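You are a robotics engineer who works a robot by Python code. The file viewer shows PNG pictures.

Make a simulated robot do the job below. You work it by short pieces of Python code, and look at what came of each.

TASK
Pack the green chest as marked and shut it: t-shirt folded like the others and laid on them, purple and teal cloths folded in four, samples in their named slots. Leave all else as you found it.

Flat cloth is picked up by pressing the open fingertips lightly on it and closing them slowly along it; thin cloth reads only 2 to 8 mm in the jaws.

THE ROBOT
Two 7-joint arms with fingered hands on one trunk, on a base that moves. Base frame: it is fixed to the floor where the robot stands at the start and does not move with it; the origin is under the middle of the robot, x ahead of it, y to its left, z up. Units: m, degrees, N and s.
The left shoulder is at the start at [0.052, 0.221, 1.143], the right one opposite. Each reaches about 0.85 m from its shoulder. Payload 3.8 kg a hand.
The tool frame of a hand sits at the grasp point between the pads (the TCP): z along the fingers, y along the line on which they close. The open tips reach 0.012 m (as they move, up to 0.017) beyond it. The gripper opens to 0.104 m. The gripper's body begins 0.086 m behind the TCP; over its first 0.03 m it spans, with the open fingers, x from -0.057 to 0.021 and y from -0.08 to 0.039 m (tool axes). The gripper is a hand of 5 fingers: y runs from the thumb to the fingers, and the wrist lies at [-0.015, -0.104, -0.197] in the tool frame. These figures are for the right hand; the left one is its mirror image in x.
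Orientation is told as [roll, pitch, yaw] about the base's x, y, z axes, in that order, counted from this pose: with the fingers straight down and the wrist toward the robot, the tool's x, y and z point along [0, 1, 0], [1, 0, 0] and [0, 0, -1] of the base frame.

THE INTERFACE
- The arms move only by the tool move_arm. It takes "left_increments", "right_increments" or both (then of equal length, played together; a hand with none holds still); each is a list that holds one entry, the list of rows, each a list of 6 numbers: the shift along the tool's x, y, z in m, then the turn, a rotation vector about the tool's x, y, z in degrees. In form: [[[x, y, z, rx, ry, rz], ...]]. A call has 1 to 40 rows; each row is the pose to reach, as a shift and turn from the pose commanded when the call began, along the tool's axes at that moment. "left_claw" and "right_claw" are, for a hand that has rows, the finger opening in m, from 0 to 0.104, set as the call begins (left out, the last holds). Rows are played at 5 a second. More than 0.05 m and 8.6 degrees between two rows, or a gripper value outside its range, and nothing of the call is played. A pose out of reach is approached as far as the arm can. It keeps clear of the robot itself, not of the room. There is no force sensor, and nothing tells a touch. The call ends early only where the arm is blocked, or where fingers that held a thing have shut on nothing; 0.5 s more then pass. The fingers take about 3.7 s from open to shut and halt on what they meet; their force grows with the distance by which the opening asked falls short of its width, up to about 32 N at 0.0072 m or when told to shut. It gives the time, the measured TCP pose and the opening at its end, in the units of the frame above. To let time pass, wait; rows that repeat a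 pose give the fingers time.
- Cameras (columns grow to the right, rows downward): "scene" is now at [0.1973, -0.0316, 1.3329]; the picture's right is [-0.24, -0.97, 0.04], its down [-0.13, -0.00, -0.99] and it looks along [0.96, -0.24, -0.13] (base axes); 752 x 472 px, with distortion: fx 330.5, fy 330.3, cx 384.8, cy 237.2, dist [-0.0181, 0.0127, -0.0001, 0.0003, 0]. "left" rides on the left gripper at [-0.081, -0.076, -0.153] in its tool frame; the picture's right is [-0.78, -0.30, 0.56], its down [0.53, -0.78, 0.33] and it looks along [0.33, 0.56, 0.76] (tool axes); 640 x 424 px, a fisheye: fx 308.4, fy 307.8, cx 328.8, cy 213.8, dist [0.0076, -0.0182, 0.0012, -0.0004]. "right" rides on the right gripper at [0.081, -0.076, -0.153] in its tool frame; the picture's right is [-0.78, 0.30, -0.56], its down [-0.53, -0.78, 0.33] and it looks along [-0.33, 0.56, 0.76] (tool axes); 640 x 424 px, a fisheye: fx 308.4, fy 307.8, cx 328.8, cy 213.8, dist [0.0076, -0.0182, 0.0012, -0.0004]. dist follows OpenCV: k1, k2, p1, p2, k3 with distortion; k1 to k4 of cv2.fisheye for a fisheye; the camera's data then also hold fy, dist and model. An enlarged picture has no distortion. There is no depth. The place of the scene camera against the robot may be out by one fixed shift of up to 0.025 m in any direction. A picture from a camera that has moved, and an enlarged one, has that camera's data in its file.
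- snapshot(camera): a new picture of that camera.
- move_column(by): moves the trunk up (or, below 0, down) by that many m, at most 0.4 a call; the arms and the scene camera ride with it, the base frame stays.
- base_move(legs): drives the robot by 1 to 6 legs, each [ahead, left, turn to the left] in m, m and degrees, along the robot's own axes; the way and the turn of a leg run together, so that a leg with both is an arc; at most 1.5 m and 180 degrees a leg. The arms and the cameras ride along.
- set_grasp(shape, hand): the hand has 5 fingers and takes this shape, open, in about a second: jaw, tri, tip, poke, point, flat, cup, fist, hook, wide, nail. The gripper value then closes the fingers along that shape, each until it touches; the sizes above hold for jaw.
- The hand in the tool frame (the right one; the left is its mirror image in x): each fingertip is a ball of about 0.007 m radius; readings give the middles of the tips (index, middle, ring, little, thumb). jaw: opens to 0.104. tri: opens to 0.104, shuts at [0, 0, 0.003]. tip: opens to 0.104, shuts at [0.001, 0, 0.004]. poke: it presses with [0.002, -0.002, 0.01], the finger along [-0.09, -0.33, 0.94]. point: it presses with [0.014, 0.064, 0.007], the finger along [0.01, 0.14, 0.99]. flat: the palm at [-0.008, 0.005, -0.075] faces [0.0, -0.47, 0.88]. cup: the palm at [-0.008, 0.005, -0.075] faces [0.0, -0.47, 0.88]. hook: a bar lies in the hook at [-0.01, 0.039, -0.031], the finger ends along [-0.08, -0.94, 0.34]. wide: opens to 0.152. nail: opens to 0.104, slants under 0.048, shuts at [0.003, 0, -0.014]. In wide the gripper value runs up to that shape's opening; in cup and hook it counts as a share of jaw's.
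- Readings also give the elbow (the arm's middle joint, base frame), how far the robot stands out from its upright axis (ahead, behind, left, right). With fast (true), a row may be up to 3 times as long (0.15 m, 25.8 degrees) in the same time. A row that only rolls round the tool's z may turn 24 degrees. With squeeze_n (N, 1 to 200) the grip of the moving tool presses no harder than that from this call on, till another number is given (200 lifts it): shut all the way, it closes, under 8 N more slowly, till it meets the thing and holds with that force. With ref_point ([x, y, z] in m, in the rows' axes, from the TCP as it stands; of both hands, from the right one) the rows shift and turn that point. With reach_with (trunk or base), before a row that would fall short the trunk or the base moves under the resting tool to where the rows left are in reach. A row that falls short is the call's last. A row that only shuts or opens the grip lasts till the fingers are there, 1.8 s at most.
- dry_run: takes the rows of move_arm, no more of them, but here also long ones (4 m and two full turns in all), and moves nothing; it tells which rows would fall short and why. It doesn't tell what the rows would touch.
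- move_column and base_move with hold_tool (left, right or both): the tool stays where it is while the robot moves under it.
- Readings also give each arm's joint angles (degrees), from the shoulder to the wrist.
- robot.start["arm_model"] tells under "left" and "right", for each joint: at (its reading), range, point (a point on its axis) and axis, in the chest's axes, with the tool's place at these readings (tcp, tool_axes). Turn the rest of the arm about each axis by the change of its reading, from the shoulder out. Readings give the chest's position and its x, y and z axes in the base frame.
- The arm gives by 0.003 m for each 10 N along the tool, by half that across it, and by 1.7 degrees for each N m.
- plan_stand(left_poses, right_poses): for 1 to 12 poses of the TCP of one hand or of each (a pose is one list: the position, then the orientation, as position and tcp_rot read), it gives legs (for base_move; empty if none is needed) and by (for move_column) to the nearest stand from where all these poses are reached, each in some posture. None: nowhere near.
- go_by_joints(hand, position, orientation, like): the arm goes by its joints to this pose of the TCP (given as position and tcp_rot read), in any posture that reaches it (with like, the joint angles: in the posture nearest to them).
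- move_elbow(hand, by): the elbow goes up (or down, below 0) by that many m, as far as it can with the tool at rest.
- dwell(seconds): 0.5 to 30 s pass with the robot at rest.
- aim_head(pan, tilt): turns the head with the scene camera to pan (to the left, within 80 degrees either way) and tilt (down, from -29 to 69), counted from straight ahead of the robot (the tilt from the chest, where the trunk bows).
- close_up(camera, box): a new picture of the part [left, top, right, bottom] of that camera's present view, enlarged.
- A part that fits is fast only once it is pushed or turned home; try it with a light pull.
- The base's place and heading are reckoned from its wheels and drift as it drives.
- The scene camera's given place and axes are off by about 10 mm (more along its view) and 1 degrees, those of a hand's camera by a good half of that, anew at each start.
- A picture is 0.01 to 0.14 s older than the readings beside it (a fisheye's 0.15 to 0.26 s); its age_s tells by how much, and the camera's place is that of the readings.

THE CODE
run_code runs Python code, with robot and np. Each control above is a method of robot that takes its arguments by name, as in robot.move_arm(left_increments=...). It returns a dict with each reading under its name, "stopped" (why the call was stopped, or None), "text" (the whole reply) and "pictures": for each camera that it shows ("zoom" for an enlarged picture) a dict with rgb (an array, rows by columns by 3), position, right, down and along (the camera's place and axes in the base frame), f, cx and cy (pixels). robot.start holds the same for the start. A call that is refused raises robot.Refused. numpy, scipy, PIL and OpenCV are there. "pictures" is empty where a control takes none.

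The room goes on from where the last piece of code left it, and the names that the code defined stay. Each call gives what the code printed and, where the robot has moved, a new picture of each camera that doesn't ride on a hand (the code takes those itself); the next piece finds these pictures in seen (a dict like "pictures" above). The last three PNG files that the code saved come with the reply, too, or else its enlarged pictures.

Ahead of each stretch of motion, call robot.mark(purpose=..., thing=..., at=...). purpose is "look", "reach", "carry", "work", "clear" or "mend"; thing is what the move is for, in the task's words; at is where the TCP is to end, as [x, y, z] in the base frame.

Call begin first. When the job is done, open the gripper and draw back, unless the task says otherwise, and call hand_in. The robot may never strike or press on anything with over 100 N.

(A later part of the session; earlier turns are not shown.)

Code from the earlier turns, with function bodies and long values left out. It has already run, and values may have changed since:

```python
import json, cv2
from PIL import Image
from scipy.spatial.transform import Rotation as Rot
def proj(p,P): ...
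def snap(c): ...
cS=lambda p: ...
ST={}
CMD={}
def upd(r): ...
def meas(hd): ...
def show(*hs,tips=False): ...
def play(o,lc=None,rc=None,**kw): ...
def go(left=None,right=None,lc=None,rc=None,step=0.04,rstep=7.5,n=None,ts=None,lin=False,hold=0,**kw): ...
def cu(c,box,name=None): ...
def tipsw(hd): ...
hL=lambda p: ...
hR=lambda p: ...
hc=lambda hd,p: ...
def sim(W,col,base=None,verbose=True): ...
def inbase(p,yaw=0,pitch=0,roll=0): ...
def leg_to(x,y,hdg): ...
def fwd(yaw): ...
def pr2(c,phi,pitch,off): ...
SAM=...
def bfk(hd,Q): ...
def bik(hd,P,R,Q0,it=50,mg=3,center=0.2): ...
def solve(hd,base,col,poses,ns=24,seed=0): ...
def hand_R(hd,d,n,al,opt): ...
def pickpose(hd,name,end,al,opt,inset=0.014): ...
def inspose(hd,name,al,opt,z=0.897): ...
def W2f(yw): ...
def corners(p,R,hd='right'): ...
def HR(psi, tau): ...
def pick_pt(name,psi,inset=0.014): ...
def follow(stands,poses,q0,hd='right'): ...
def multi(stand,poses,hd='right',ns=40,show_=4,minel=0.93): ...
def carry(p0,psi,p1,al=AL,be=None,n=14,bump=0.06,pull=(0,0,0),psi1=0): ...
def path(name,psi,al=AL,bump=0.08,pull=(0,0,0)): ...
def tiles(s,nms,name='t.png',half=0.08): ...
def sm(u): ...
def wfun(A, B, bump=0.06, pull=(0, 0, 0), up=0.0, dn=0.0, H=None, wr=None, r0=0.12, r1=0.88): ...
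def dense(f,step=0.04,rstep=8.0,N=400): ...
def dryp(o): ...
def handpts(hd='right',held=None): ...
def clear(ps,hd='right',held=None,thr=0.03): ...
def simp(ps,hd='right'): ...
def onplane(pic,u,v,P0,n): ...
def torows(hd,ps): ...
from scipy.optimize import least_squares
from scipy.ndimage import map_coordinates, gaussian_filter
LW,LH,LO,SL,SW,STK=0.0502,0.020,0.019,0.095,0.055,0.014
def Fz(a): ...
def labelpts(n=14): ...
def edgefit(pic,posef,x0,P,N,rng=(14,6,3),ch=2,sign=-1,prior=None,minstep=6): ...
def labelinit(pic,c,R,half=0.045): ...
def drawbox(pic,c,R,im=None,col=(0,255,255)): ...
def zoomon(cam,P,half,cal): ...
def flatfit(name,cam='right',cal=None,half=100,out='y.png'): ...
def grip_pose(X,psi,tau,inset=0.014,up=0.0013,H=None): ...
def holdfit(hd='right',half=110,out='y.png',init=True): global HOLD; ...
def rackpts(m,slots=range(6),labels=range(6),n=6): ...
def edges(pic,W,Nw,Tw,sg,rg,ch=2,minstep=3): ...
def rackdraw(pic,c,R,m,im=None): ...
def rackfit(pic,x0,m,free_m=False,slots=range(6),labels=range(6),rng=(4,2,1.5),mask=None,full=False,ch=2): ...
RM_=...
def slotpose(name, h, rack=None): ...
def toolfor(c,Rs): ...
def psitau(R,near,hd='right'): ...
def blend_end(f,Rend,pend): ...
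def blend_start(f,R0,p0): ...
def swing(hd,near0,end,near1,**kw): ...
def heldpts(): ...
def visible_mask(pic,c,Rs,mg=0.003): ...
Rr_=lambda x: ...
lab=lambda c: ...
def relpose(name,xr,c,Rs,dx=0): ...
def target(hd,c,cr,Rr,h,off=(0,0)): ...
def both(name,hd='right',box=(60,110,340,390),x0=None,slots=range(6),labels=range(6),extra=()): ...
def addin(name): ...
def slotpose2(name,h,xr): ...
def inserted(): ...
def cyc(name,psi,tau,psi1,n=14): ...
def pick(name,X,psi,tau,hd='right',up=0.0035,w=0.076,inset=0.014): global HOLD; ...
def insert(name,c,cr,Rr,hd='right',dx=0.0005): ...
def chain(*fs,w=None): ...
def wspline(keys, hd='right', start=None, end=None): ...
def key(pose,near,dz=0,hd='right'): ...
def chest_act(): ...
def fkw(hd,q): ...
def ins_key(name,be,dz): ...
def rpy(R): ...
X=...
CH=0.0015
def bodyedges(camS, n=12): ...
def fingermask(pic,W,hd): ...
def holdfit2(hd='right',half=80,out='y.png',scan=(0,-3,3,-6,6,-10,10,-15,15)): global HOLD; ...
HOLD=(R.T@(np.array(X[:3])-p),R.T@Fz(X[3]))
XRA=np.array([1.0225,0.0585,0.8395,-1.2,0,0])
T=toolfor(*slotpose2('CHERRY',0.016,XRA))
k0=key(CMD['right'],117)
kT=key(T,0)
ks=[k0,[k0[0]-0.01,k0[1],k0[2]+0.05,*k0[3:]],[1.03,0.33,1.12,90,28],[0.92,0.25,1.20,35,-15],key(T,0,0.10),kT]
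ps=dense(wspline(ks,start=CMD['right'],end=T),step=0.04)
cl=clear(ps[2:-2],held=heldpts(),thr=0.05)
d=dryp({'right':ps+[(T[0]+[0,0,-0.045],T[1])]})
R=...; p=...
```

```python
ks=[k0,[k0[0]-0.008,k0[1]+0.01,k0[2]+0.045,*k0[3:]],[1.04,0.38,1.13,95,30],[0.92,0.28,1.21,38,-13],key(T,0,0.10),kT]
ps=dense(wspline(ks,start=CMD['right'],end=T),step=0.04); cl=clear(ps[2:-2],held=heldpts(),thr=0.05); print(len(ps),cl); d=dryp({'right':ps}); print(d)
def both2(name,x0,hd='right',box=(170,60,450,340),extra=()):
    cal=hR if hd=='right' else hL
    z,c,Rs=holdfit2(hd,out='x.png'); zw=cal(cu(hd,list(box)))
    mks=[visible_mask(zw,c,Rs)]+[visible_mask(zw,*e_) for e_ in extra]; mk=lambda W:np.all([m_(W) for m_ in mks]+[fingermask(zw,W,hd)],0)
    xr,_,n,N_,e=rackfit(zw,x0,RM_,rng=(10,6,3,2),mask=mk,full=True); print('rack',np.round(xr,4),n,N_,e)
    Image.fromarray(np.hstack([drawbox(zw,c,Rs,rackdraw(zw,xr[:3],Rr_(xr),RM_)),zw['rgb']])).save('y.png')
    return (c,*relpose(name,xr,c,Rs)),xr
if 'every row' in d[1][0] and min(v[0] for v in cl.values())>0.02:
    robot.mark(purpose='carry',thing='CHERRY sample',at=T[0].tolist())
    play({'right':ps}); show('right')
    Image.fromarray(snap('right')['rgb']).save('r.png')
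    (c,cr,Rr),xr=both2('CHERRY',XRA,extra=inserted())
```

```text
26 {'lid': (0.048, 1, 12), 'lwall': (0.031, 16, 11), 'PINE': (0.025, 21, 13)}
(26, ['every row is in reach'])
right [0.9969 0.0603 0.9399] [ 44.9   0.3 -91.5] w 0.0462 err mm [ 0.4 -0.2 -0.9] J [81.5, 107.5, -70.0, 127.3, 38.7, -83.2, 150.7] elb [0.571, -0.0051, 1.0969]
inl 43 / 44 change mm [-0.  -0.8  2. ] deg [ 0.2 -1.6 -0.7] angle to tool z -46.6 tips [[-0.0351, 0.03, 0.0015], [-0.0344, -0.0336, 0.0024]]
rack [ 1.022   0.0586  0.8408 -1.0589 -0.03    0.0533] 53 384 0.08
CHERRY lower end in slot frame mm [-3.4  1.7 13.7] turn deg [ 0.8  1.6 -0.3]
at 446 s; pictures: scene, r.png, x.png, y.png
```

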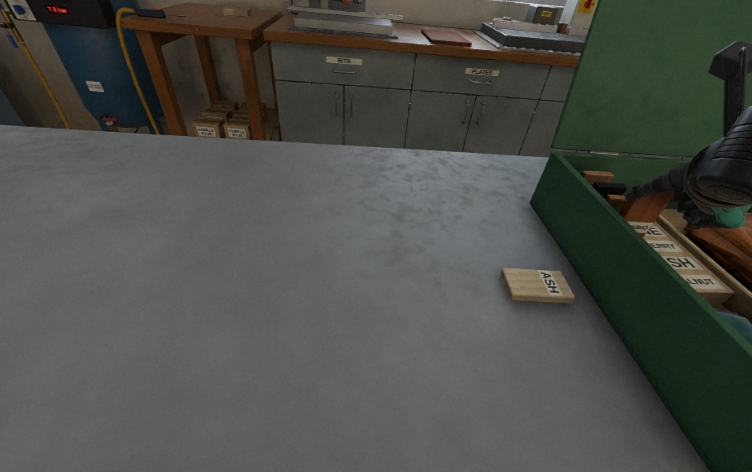

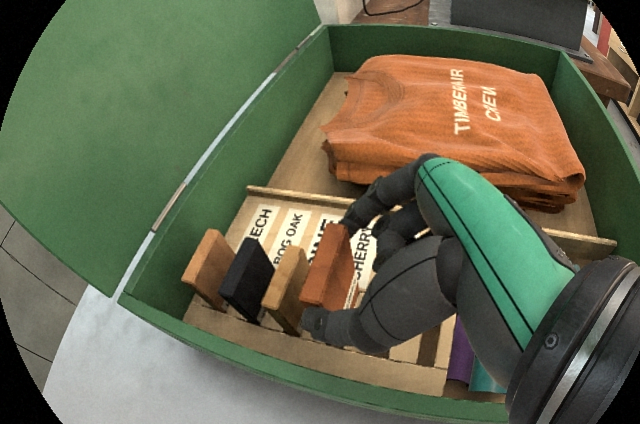

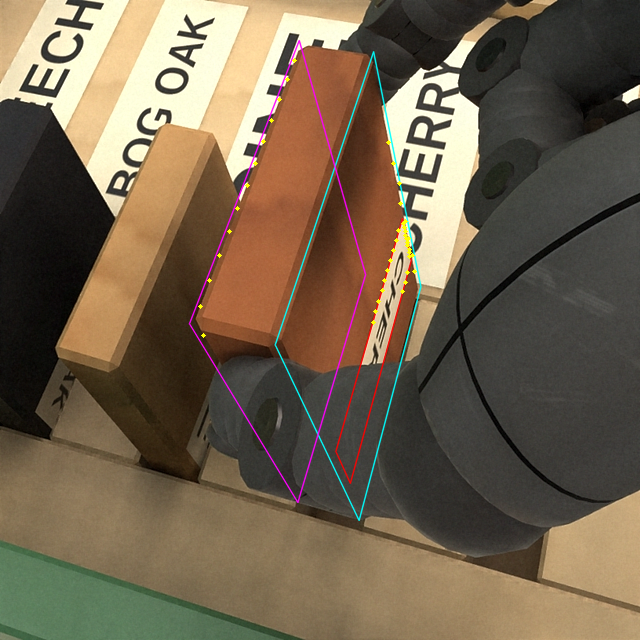

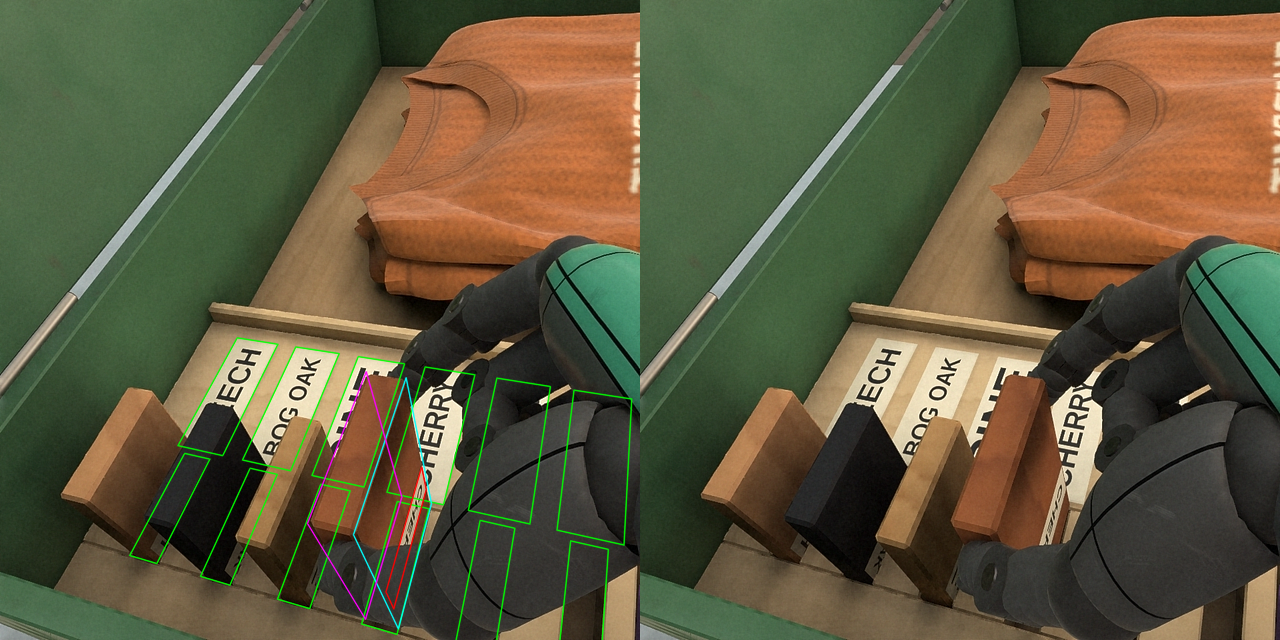

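```python
(c,cr,Rr),xr=both2('CHERRY',xr,box=(220,170,470,420),extra=inserted())
e_=(cr+Rr[:,0]*SL/2)
if abs(e_[0]+0.0034)<0.0012 and abs(e_[1]-0.0017)<0.0015:
    insert('CHERRY',c,cr,Rr,dx=0.0)
```

```text
inl 42 / 44 change mm [-0.5 -0.2  0.2] deg [-0.1  0.1 -0.1] angle to tool z -46.5 tips [[-0.0346, 0.0302, 0.0013], [-0.0338, -0.0334, 0.0022]]
rack [ 1.0221  0.0592  0.8411 -1.2157 -0.3345  0.279 ] 55 384 0.11
CHERRY lower end in slot frame mm [-3.6  1.2 13.9] turn deg [ 1.2  1.3 -0.1]
right [0.9977 0.0591 0.9211] [ 46.7  -0.9 -91.7] w 0.0462 err mm [-0.5 -1.9  3.2] J [79.2, 107.1, -72.9, 127.7, 33.4, -81.5, 155.5] elb [0.5739, -0.005, 1.097]
RESISTANCE
at 448 s; pictures: scene, x.png, y.png, a.png
```

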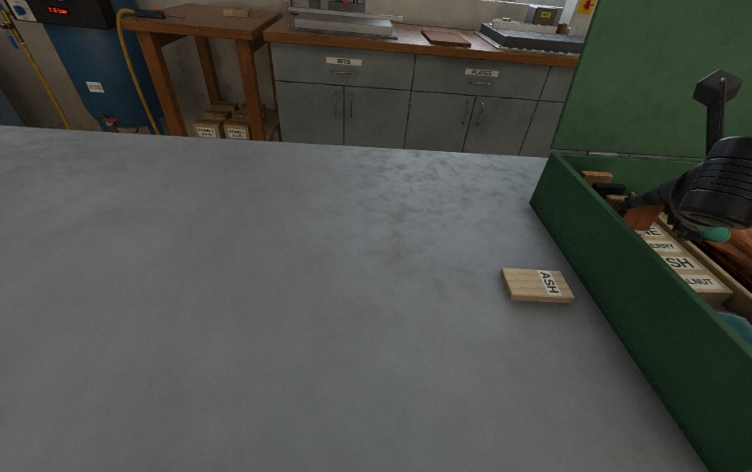

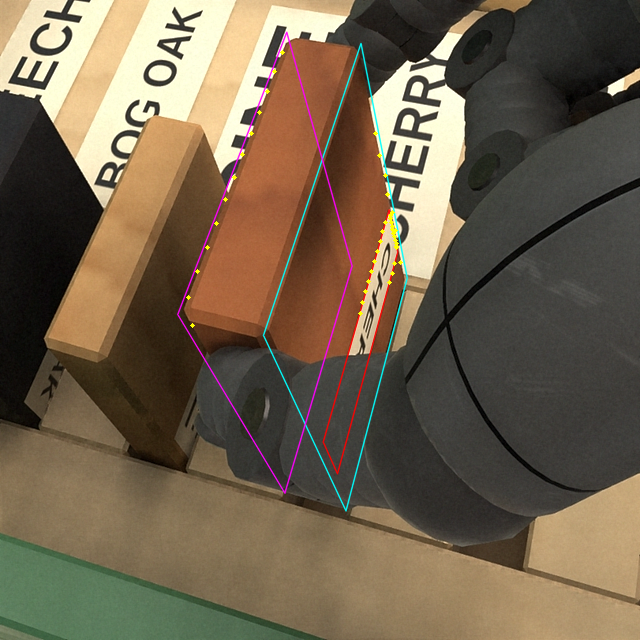

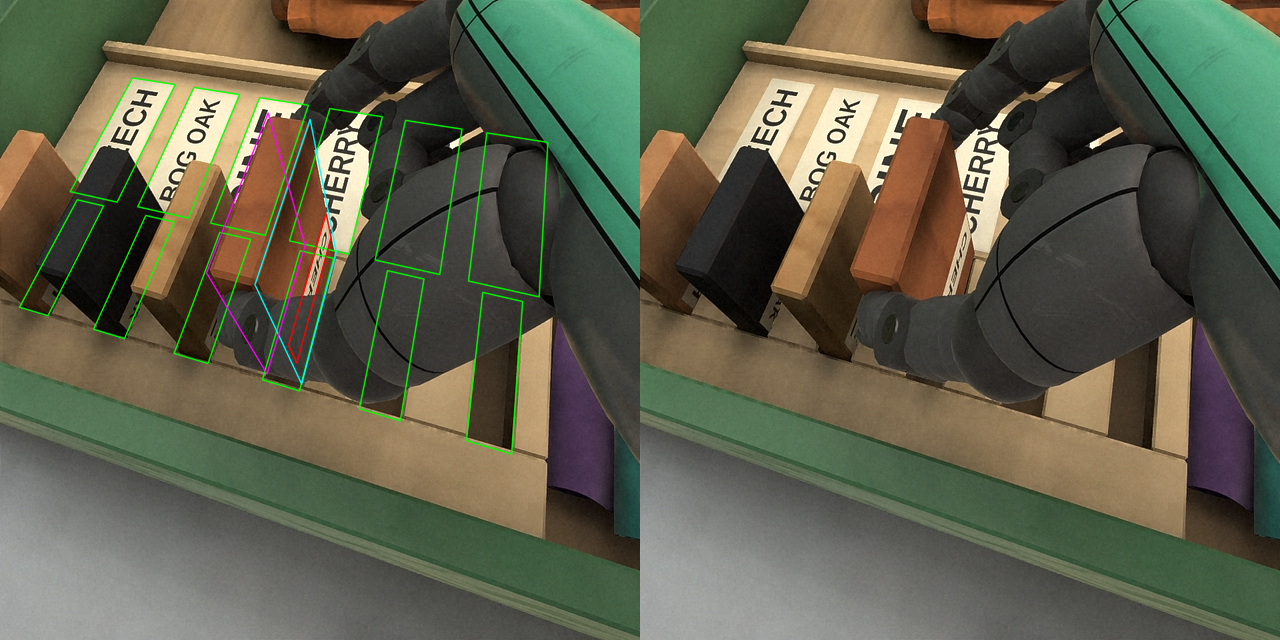

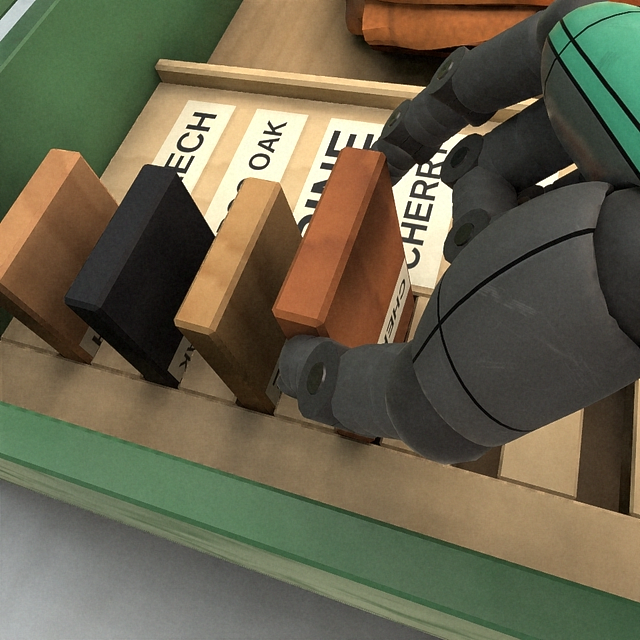

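```python
(c,cr,Rr),xr=both2('CHERRY',xr,box=(220,170,470,420),extra=inserted())
a=cu('right',[290,295,370,375])['rgb']; b_=cu('right',[315,235,385,305])['rgb']; Image.fromarray(np.hstack([a,b_])).save('a.png')
zs=zoomon('scene',c,40,cS); Image.fromarray(zs['rgb']).save('z.png'); show('right',tips=True)
```

```text
inl 46 / 46 change mm [-1.8  0.8 -1. ] deg [ 1.2 -0.5 -1.5] angle to tool z -47.0 tips [[-0.0337, 0.0311, 0.0021], [-0.0337, -0.0334, 0.002]]
rack [ 1.0225  0.0563  0.8397 -0.5736  0.4903 -0.5796] 53 384 0.1
CHERRY lower end in slot frame mm [-0.3  2.7 -1.4] turn deg [ 0.7  0.8 -2.2]
right [0.9977 0.0591 0.9211] [ 46.7  -0.9 -91.7] w 0.0462 err mm [-0.5 -1.9  3.2] J [79.2, 107.1, -72.9, 127.7, 33.4, -81.5, 155.5] elb [0.5739, -0.005, 1.097]
   tips [[-0.0005, 0.0324, 0.0037], [-0.009, -0.0032, -0.0592], [-0.0254, -0.004, -0.0653], [-0.0369, -0.0047, -0.0708], [0.0021, -0.032, 0.003]]
at 448 s; pictures: y.png, a.png, z.png
```

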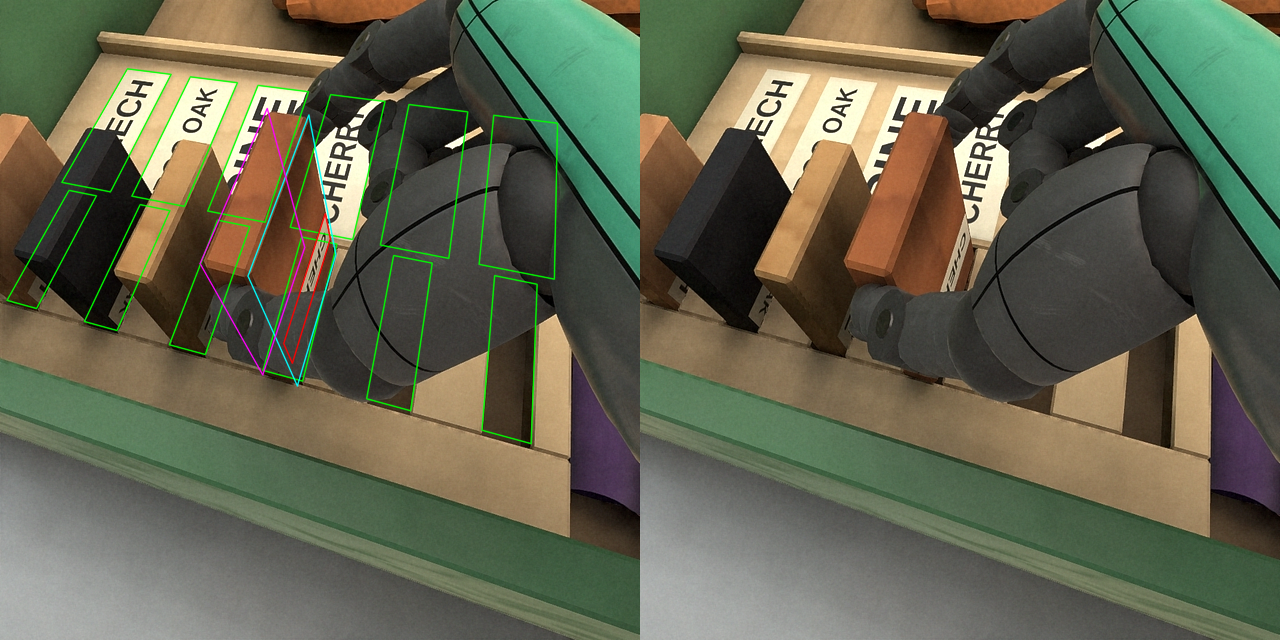

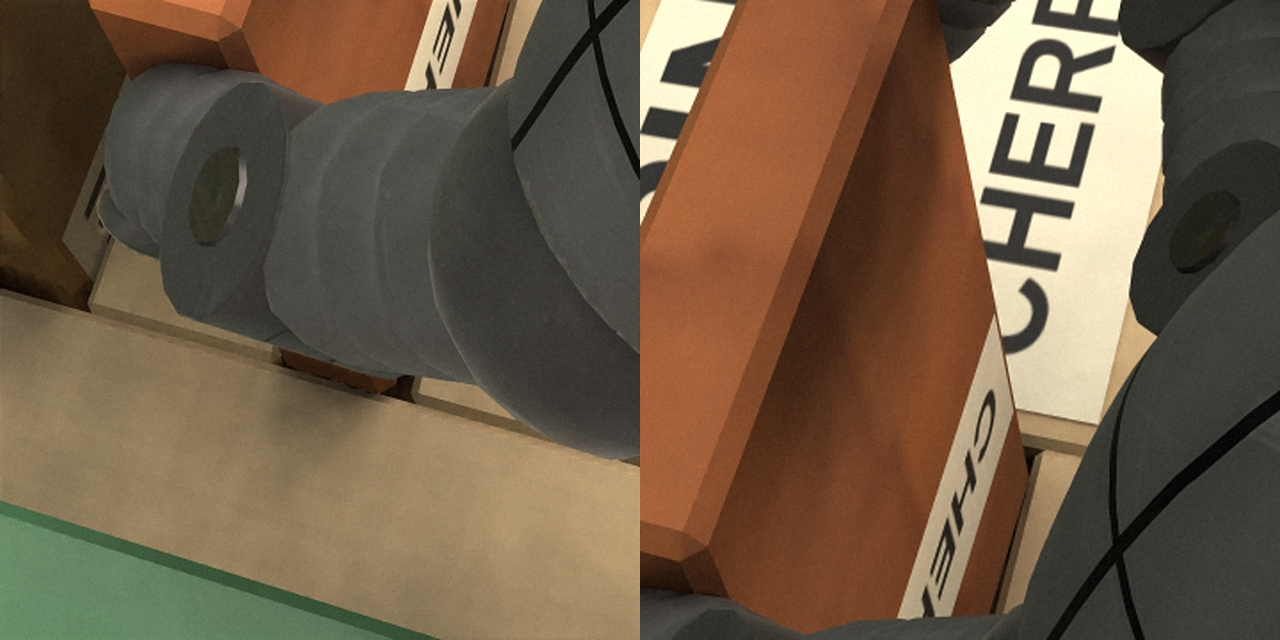

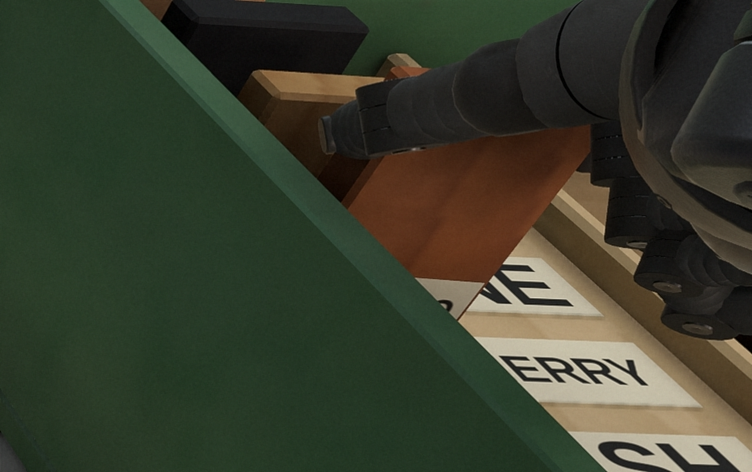

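```python
p,R=CMD['right']; robot.mark(purpose='mend',thing='CHERRY sample',at=[p[0],p[1]-0.0025,0.897])
go(right=[(p+[0,-0.0005,0.008],R),(p+[0,-0.0025,0.0095],R)],n=3,lin=True); show('right')
(c,cr,Rr),xr=both2('CHERRY',XRA,box=(220,170,470,420),extra=inserted())
a=cu('right',[290,295,370,375])['rgb']; b_=cu('right',[315,235,385,305])['rgb']; Image.fromarray(np.hstack([a,b_])).save('a.png')
```

```text
right [0.9987 0.0582 0.9269] [ 46.3  -0.8 -91.5] w 0.0458 err mm [ 0.5 -0.3 -0.5] J [79.7, 107.4, -71.9, 127.5, 34.7, -81.5, 154.0] elb [0.5719, -0.0051, 1.0967]
inl 41 / 43 change mm [ 1.1 -0.3  1.3] deg [-1.4  0.6  1. ] angle to tool z -46.4 tips [[-0.035, 0.0295, -0.0001], [-0.0328, -0.0332, 0.0025]]
rack [ 1.0218  0.0559  0.8429 -0.9545  0.0852 -0.1902] 53 384 0.08
CHERRY lower end in slot frame mm [0.3 1.4 0.1] turn deg [ 0.2  0.3 -0.2]
at 449 s; pictures: scene, x.png, y.png, a.png
```

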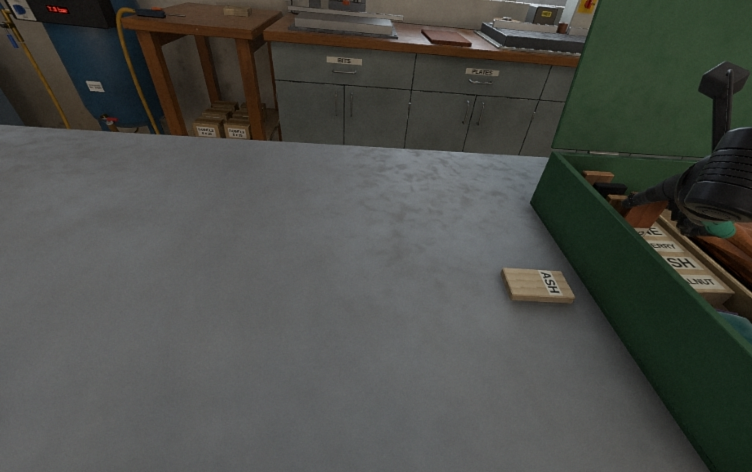

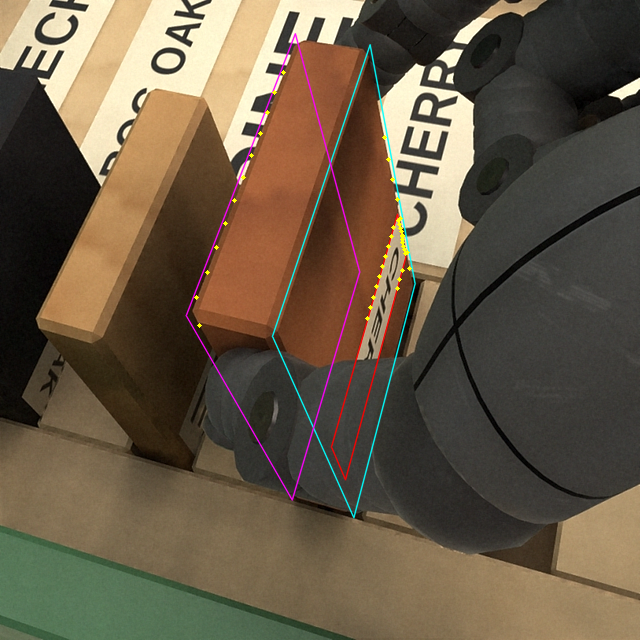

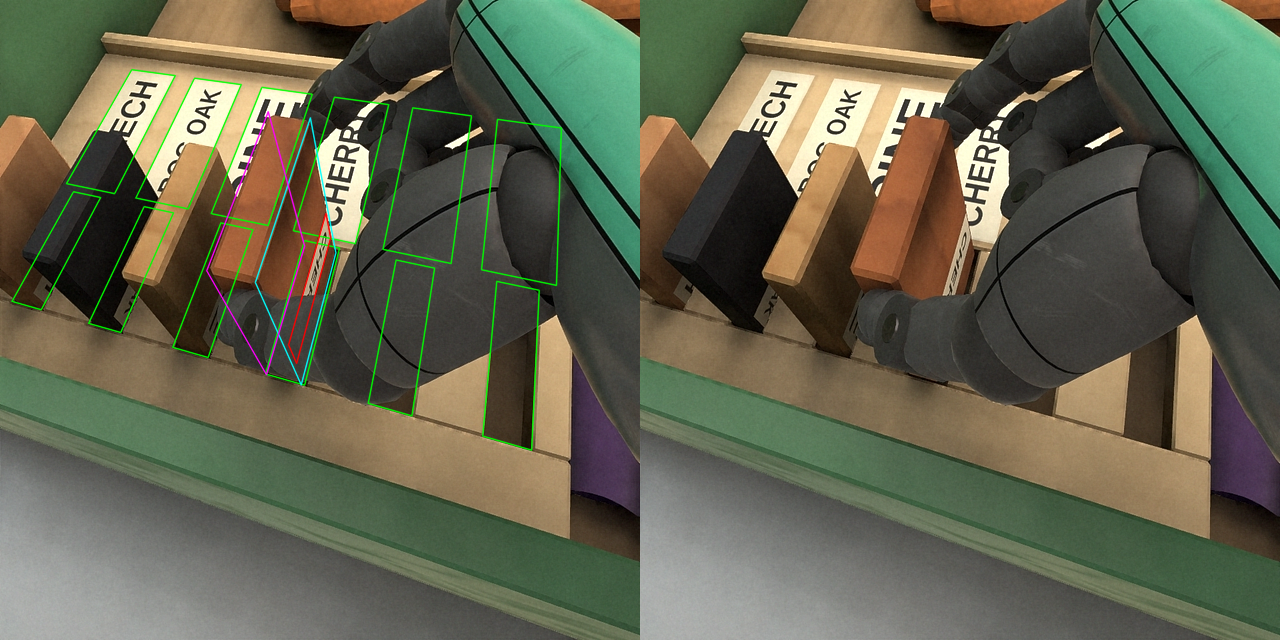

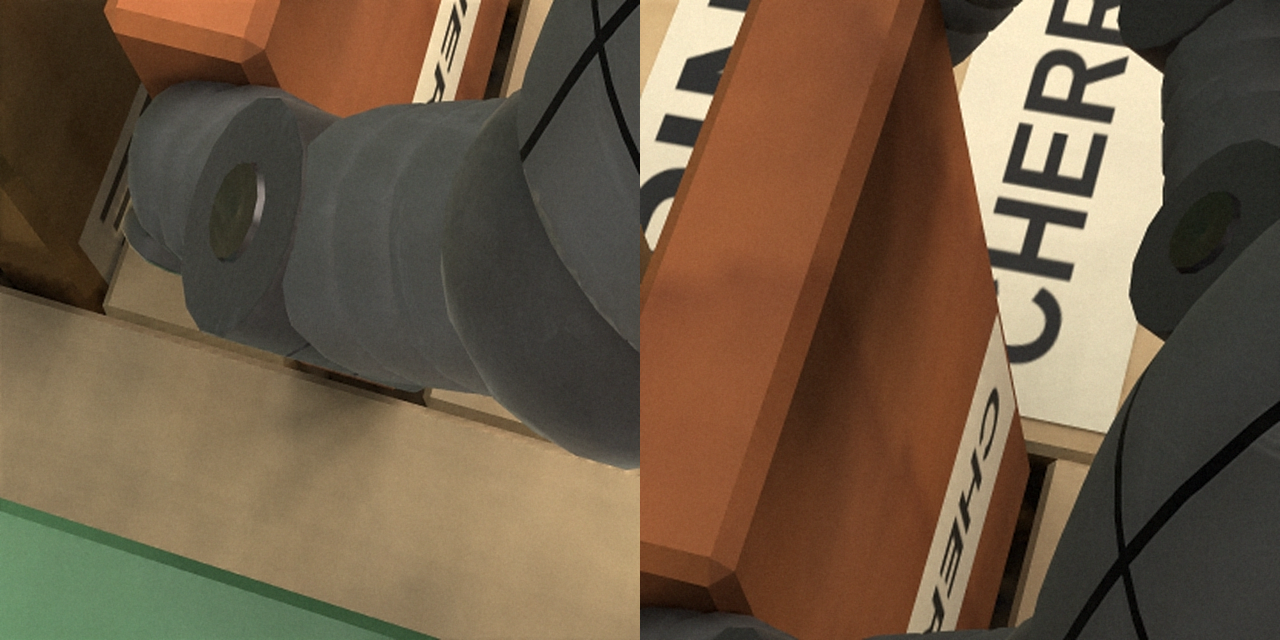

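```python
p,R=CMD['right']; p1_=p+[-0.0004,-0.0013,0]; l0=meas('right')[0][2]-p[2]
robot.mark(purpose='carry',thing='CHERRY sample',at=(p1_+[0,0,-0.029]).tolist())
play({'right':[(p1_,R),(p1_+[0,0,-0.003],R),(p1_+[0,0,-0.007],R),(p1_+[0,0,-0.011],R)]}); show('right')
if meas('right')[0][2]-CMD['right'][0][2]-l0<0.002:
    go(right=[(p1_+[0,0,-0.0285],R)],n=3); show('right')
else: print('RESISTANCE')
_=cu('right',[220,190,450,420],'a.png')
```

```text
right [0.9977 0.0581 0.9222] [ 46.9  -1.1 -91.5] w 0.0462 err mm [-0.1  0.9  5.8] J [78.9, 107.5, -72.8, 127.6, 33.2, -80.8, 155.5] elb [0.5721, -0.0049, 1.0979]
RESISTANCE
at 450 s; pictures: scene, a.png
```

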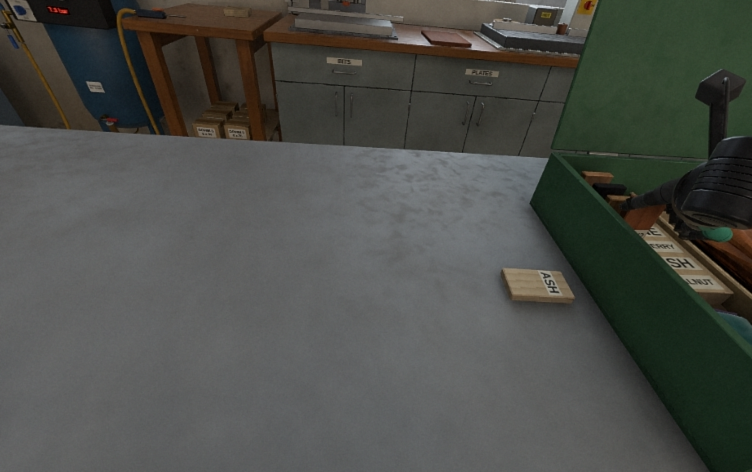

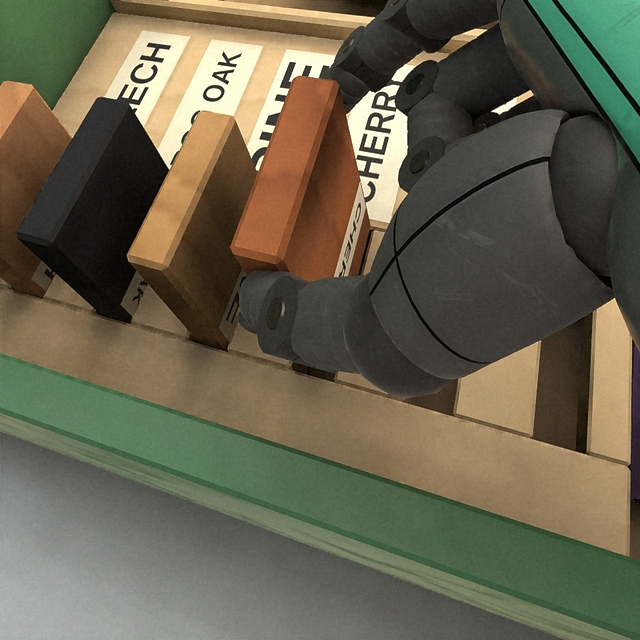

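```python
(c,cr,Rr),xr=both2('CHERRY',XRA,box=(220,170,470,420),extra=inserted())
a=cu('right',[305,320,365,380])['rgb']; b_=cu('right',[330,255,390,315])['rgb']; Image.fromarray(np.hstack([a,b_])).save('a.png')
upd(robot.aim_head(pan=-52,tilt=26)); zs=zoomon('scene',c+[-0.04,0,0.02],70,cS); Image.fromarray(zs['rgb']).save('z.png'); show('right',tips=True)
```

```text
inl 46 / 46 change mm [-0.6 -0.4 -0.5] deg [-0.2 -0.5  1.2] angle to tool z -46.9 tips [[-0.0334, 0.03, 0.0007], [-0.0346, -0.034, 0.0022]]
rack [ 1.0223  0.058   0.84   -0.8463 -0.0684 -0.249 ] 51 384 0.1
CHERRY lower end in slot frame mm [-0.5 -2.6 -1.1] turn deg [-1.2  0.3 -0.1]
right [0.9976 0.0576 0.9218] [ 46.9  -1.2 -91.5] w 0.0465 err mm [-0.2  0.4  5.4] J [78.9, 107.5, -72.8, 127.6, 33.1, -80.7, 155.5] elb [0.5721, -0.0049, 1.0979]
   tips [[0.0012, 0.0306, 0.0039], [-0.009, -0.0032, -0.0592], [-0.0254, -0.004, -0.0653], [-0.0369, -0.0047, -0.0708], [0.0009, -0.0336, 0.0024]]
at 451 s; pictures: scene, y.png, a.png, z.png
```

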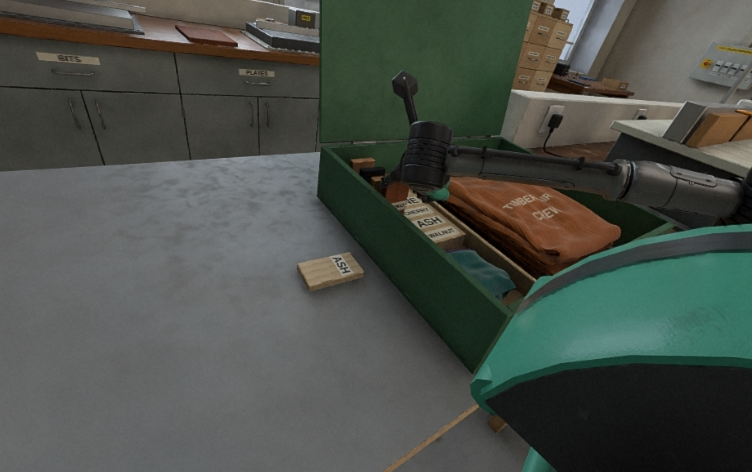

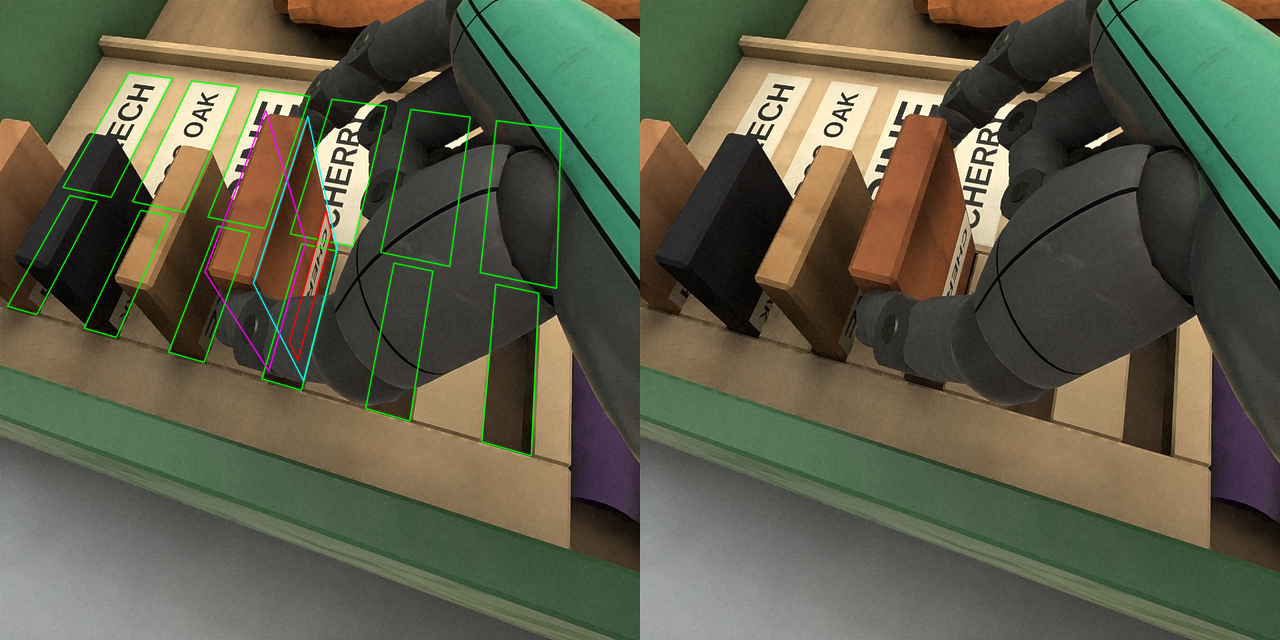

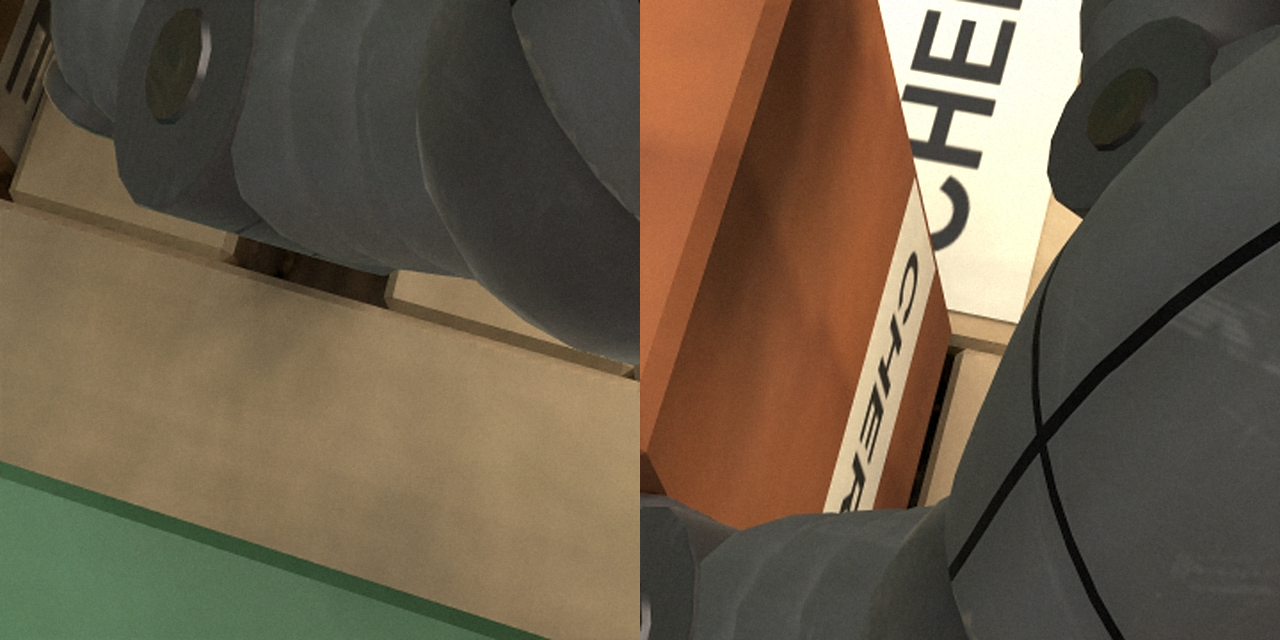

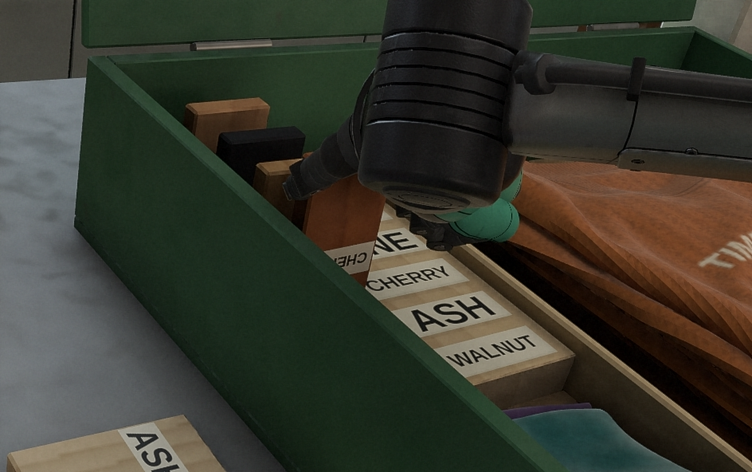

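```python
p,R=CMD['right']; robot.mark(purpose='mend',thing='CHERRY sample',at=[p[0],0.0592,0.897])
play({'right':[(np.array([p[0],y_,z_]),R) for y_,z_ in((0.0574,0.9215),(0.058,0.9232),(0.0588,0.9228),(0.0595,0.9222),(0.0595,0.9205))]}); show('right')
(c,cr,Rr),xr=both2('CHERRY',XRA,box=(220,170,470,420),extra=inserted())
a=cu('right',[305,320,365,380])['rgb']; b_=cu('right',[330,255,390,315])['rgb']; Image.fromarray(np.hstack([a,b_])).save('a.png')
```

```text
right [0.9987 0.0592 0.9189] [ 46.3  -0.8 -91.5] w 0.046 err mm [ 0.9 -0.3 -1.6] J [78.9, 107.1, -72.6, 127.6, 33.8, -81.3, 155.3] elb [0.574, -0.0051, 1.097]
inl 43 / 44 change mm [ 0.6 -0.8  0.2] deg [ 0.7  0.4 -0.7] angle to tool z -46.6 tips [[-0.0337, 0.0299, 0.0012], [-0.034, -0.0329, 0.0019]]
rack [ 1.0228  0.0569  0.8379 -0.5301  0.6592 -0.5372] 54 384 0.11
CHERRY lower end in slot frame mm [-0.6  1.9 -2.9] turn deg [-0.9  0.8 -1.1]
at 452 s; pictures: scene, x.png, y.png, a.png
```

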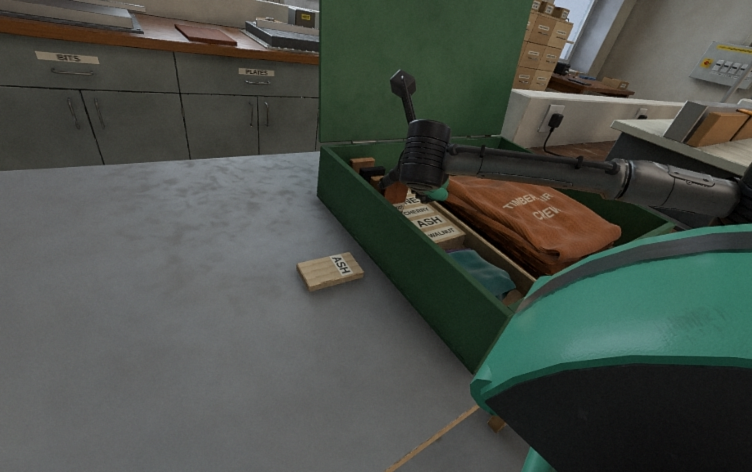

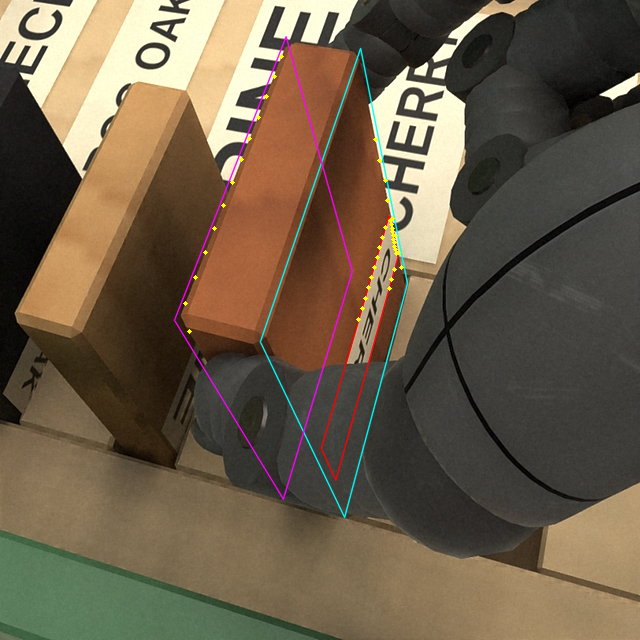

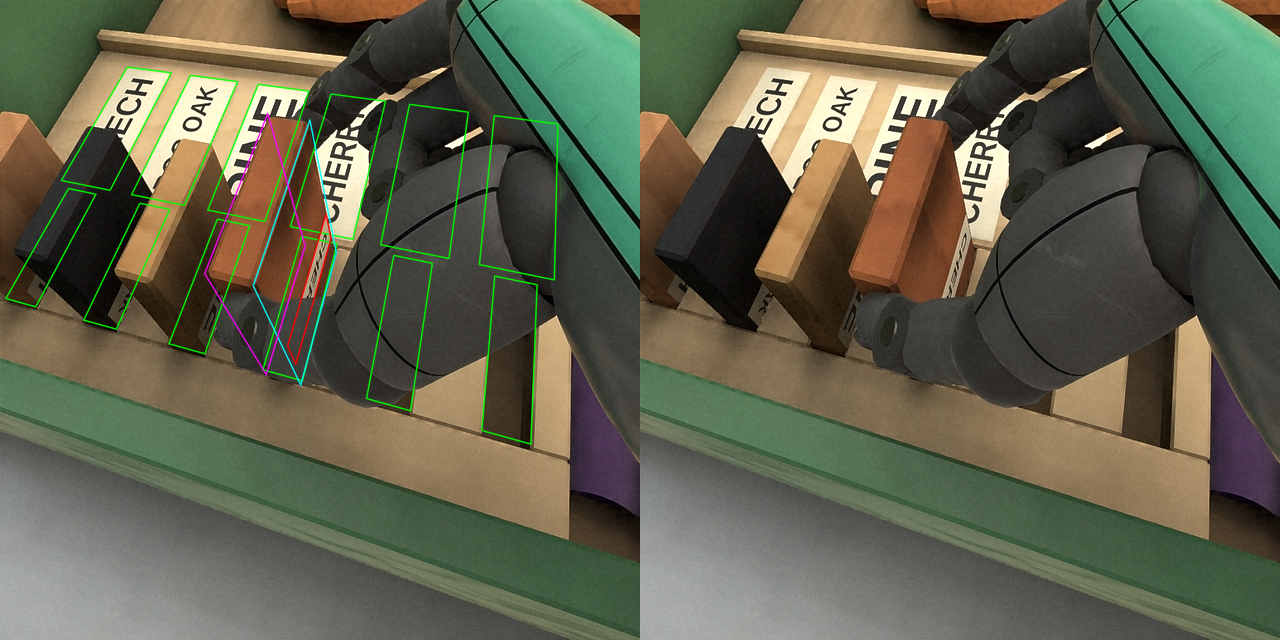

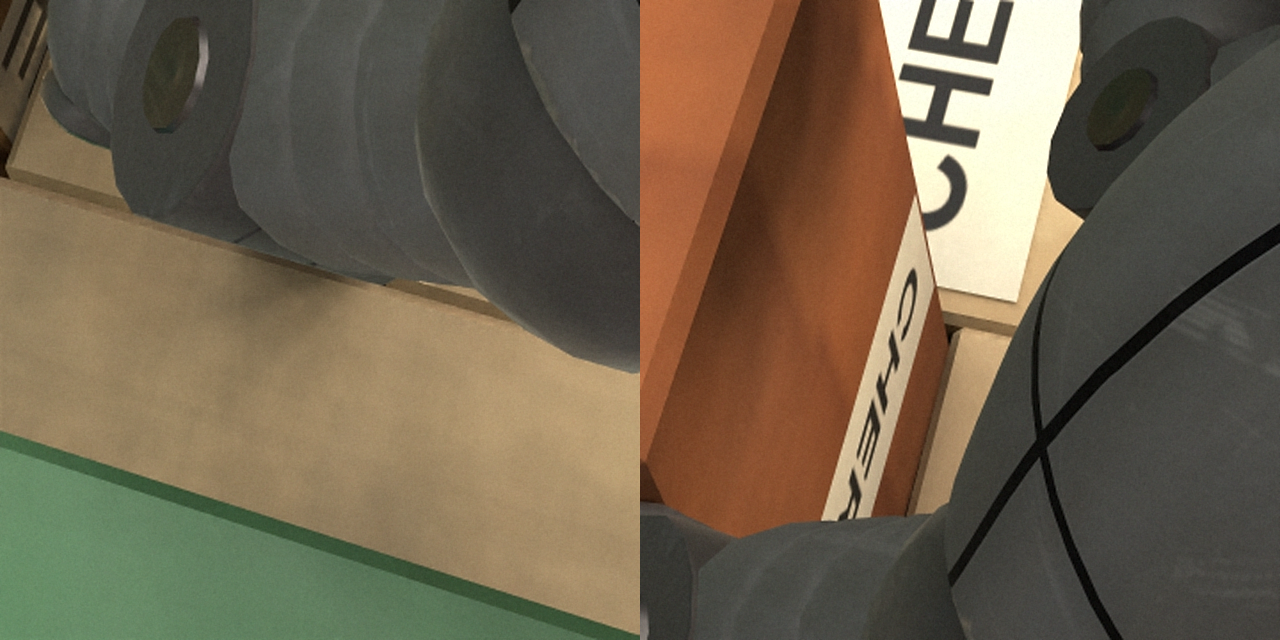

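```python
p,R=CMD['right']; robot.mark(purpose='carry',thing='CHERRY sample',at=[p[0],0.059,0.898])
go(right=[([p[0],0.059,0.8985],R)],n=4); show('right')
_=cu('right',[220,190,450,420],'a.png')
X=np.array([*SAM['ASH'][:2],0.809,SAM['ASH'][2]]); G=grip_pose(X,X[3]+180,42); Hv=(G[0]+[0,0,0.04],G[1]); print(np.round(G[0],3))
ks=[key(CMD['right'],0),key(CMD['right'],0,0.06),[0.86,0.24,1.18,35,-10],key(Hv,87,0.06),key(Hv,87)]
ps=dense(wspline(ks,start=CMD['right'],end=Hv),step=0.04); print(len(ps),clear(ps[2:])); print(dryp({'right':ps+[G]})); simp(ps+[G])
for p,R in ps[::2]: print(np.round(p,3))
```

```text
right [0.9986 0.0582 0.8979] [ 46.4  -0.8 -91.5] w 0.046 err mm [ 0.8 -0.8 -0.6] J [77.0, 106.4, -74.9, 127.1, 31.0, -79.7, 158.4] elb [0.5779, -0.005, 1.0962]
[0.943 0.255 0.813]
22 {}
(23, ['every row is in reach'])
emax 0 at 13 qend [104, 67, -108, 126, 34, -105, 65] elbow min z 1.06 end [0.74 0.08 1.06]
[0.998 0.059 0.912]
[0.998 0.065 0.976]
[0.993 0.109 0.994]
[0.98  0.146 0.995]
[0.963 0.174 0.992]
[0.945 0.196 0.982]
[0.931 0.212 0.972]
[0.925 0.224 0.964]
[0.928 0.236 0.956]
[0.94  0.253 0.932]
[0.943 0.255 0.866]
at 453 s; pictures: scene, a.png
```

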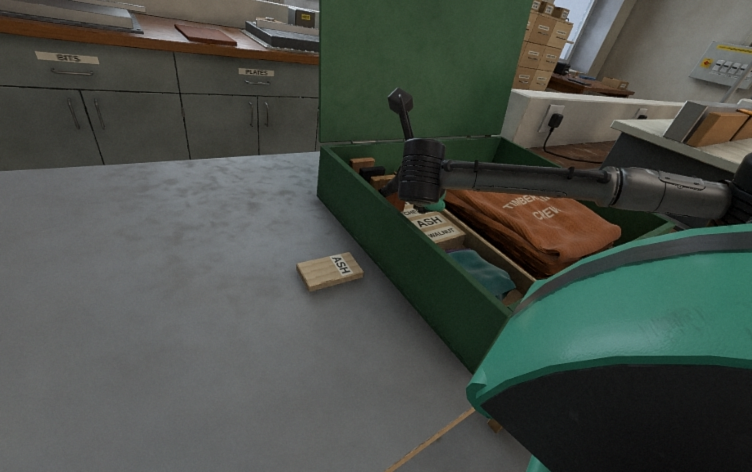

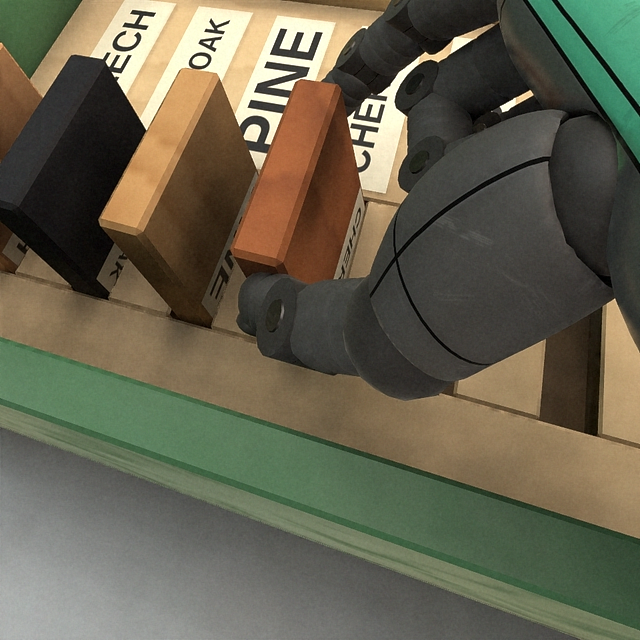

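```python
REF=dict(pose=meas('right'),cmd=CMD['right'],hold=HOLD)
robot.mark(purpose='clear',thing='CHERRY sample',at=[0.998,0.062,0.97])
go(right=[CMD['right']],rc=0.058,n=1); show('right'); _=cu('right',[220,190,450,420],'a.png')
G=grip_pose(X,X[3]+180,45); Hv=(G[0]+[0,0,0.04],G[1])
ks=[key(CMD['right'],0),key(CMD['right'],0,0.06),[0.86,0.24,1.18,35,-10],key(Hv,87,0.06),key(Hv,87)]
ps=dense(wspline(ks,start=CMD['right'],end=Hv),step=0.04); d=dryp({'right':ps+[G]}); print(d,clear(ps[2:]))
if ST['right_width']>0.055 and 'every row' in d[1][0]:
    robot.mark(purpose='reach',thing='ASH sample',at=G[0].tolist())
    play({'right':ps}); addin('CHERRY'); show('right')
    X=flatfit('ASH',half=90)
```

```text
right [0.9986 0.0584 0.8983] [ 46.4  -0.8 -91.5] w 0.058 err mm [ 0.8 -0.6 -0.2] J [77.1, 106.4, -74.8, 127.1, 31.1, -79.7, 158.3] elb [0.5779, -0.005, 1.0962]
(23, ['every row is in reach']) {}
right [0.9433 0.255  0.8522] [-44.8  -0.2  -3.2] w 0.058 err mm [ 0.8 -0.4 -0.6] J [115.8, 65.0, -114.3, 127.8, 39.9, -108.8, 63.9] elb [0.753, 0.0829, 1.083]
ASH [  0.9403   0.2217   0.809  -94.327 ] inliers 84 of 84, med px 0.03
at 460 s; pictures: scene, a.png, y.png
```

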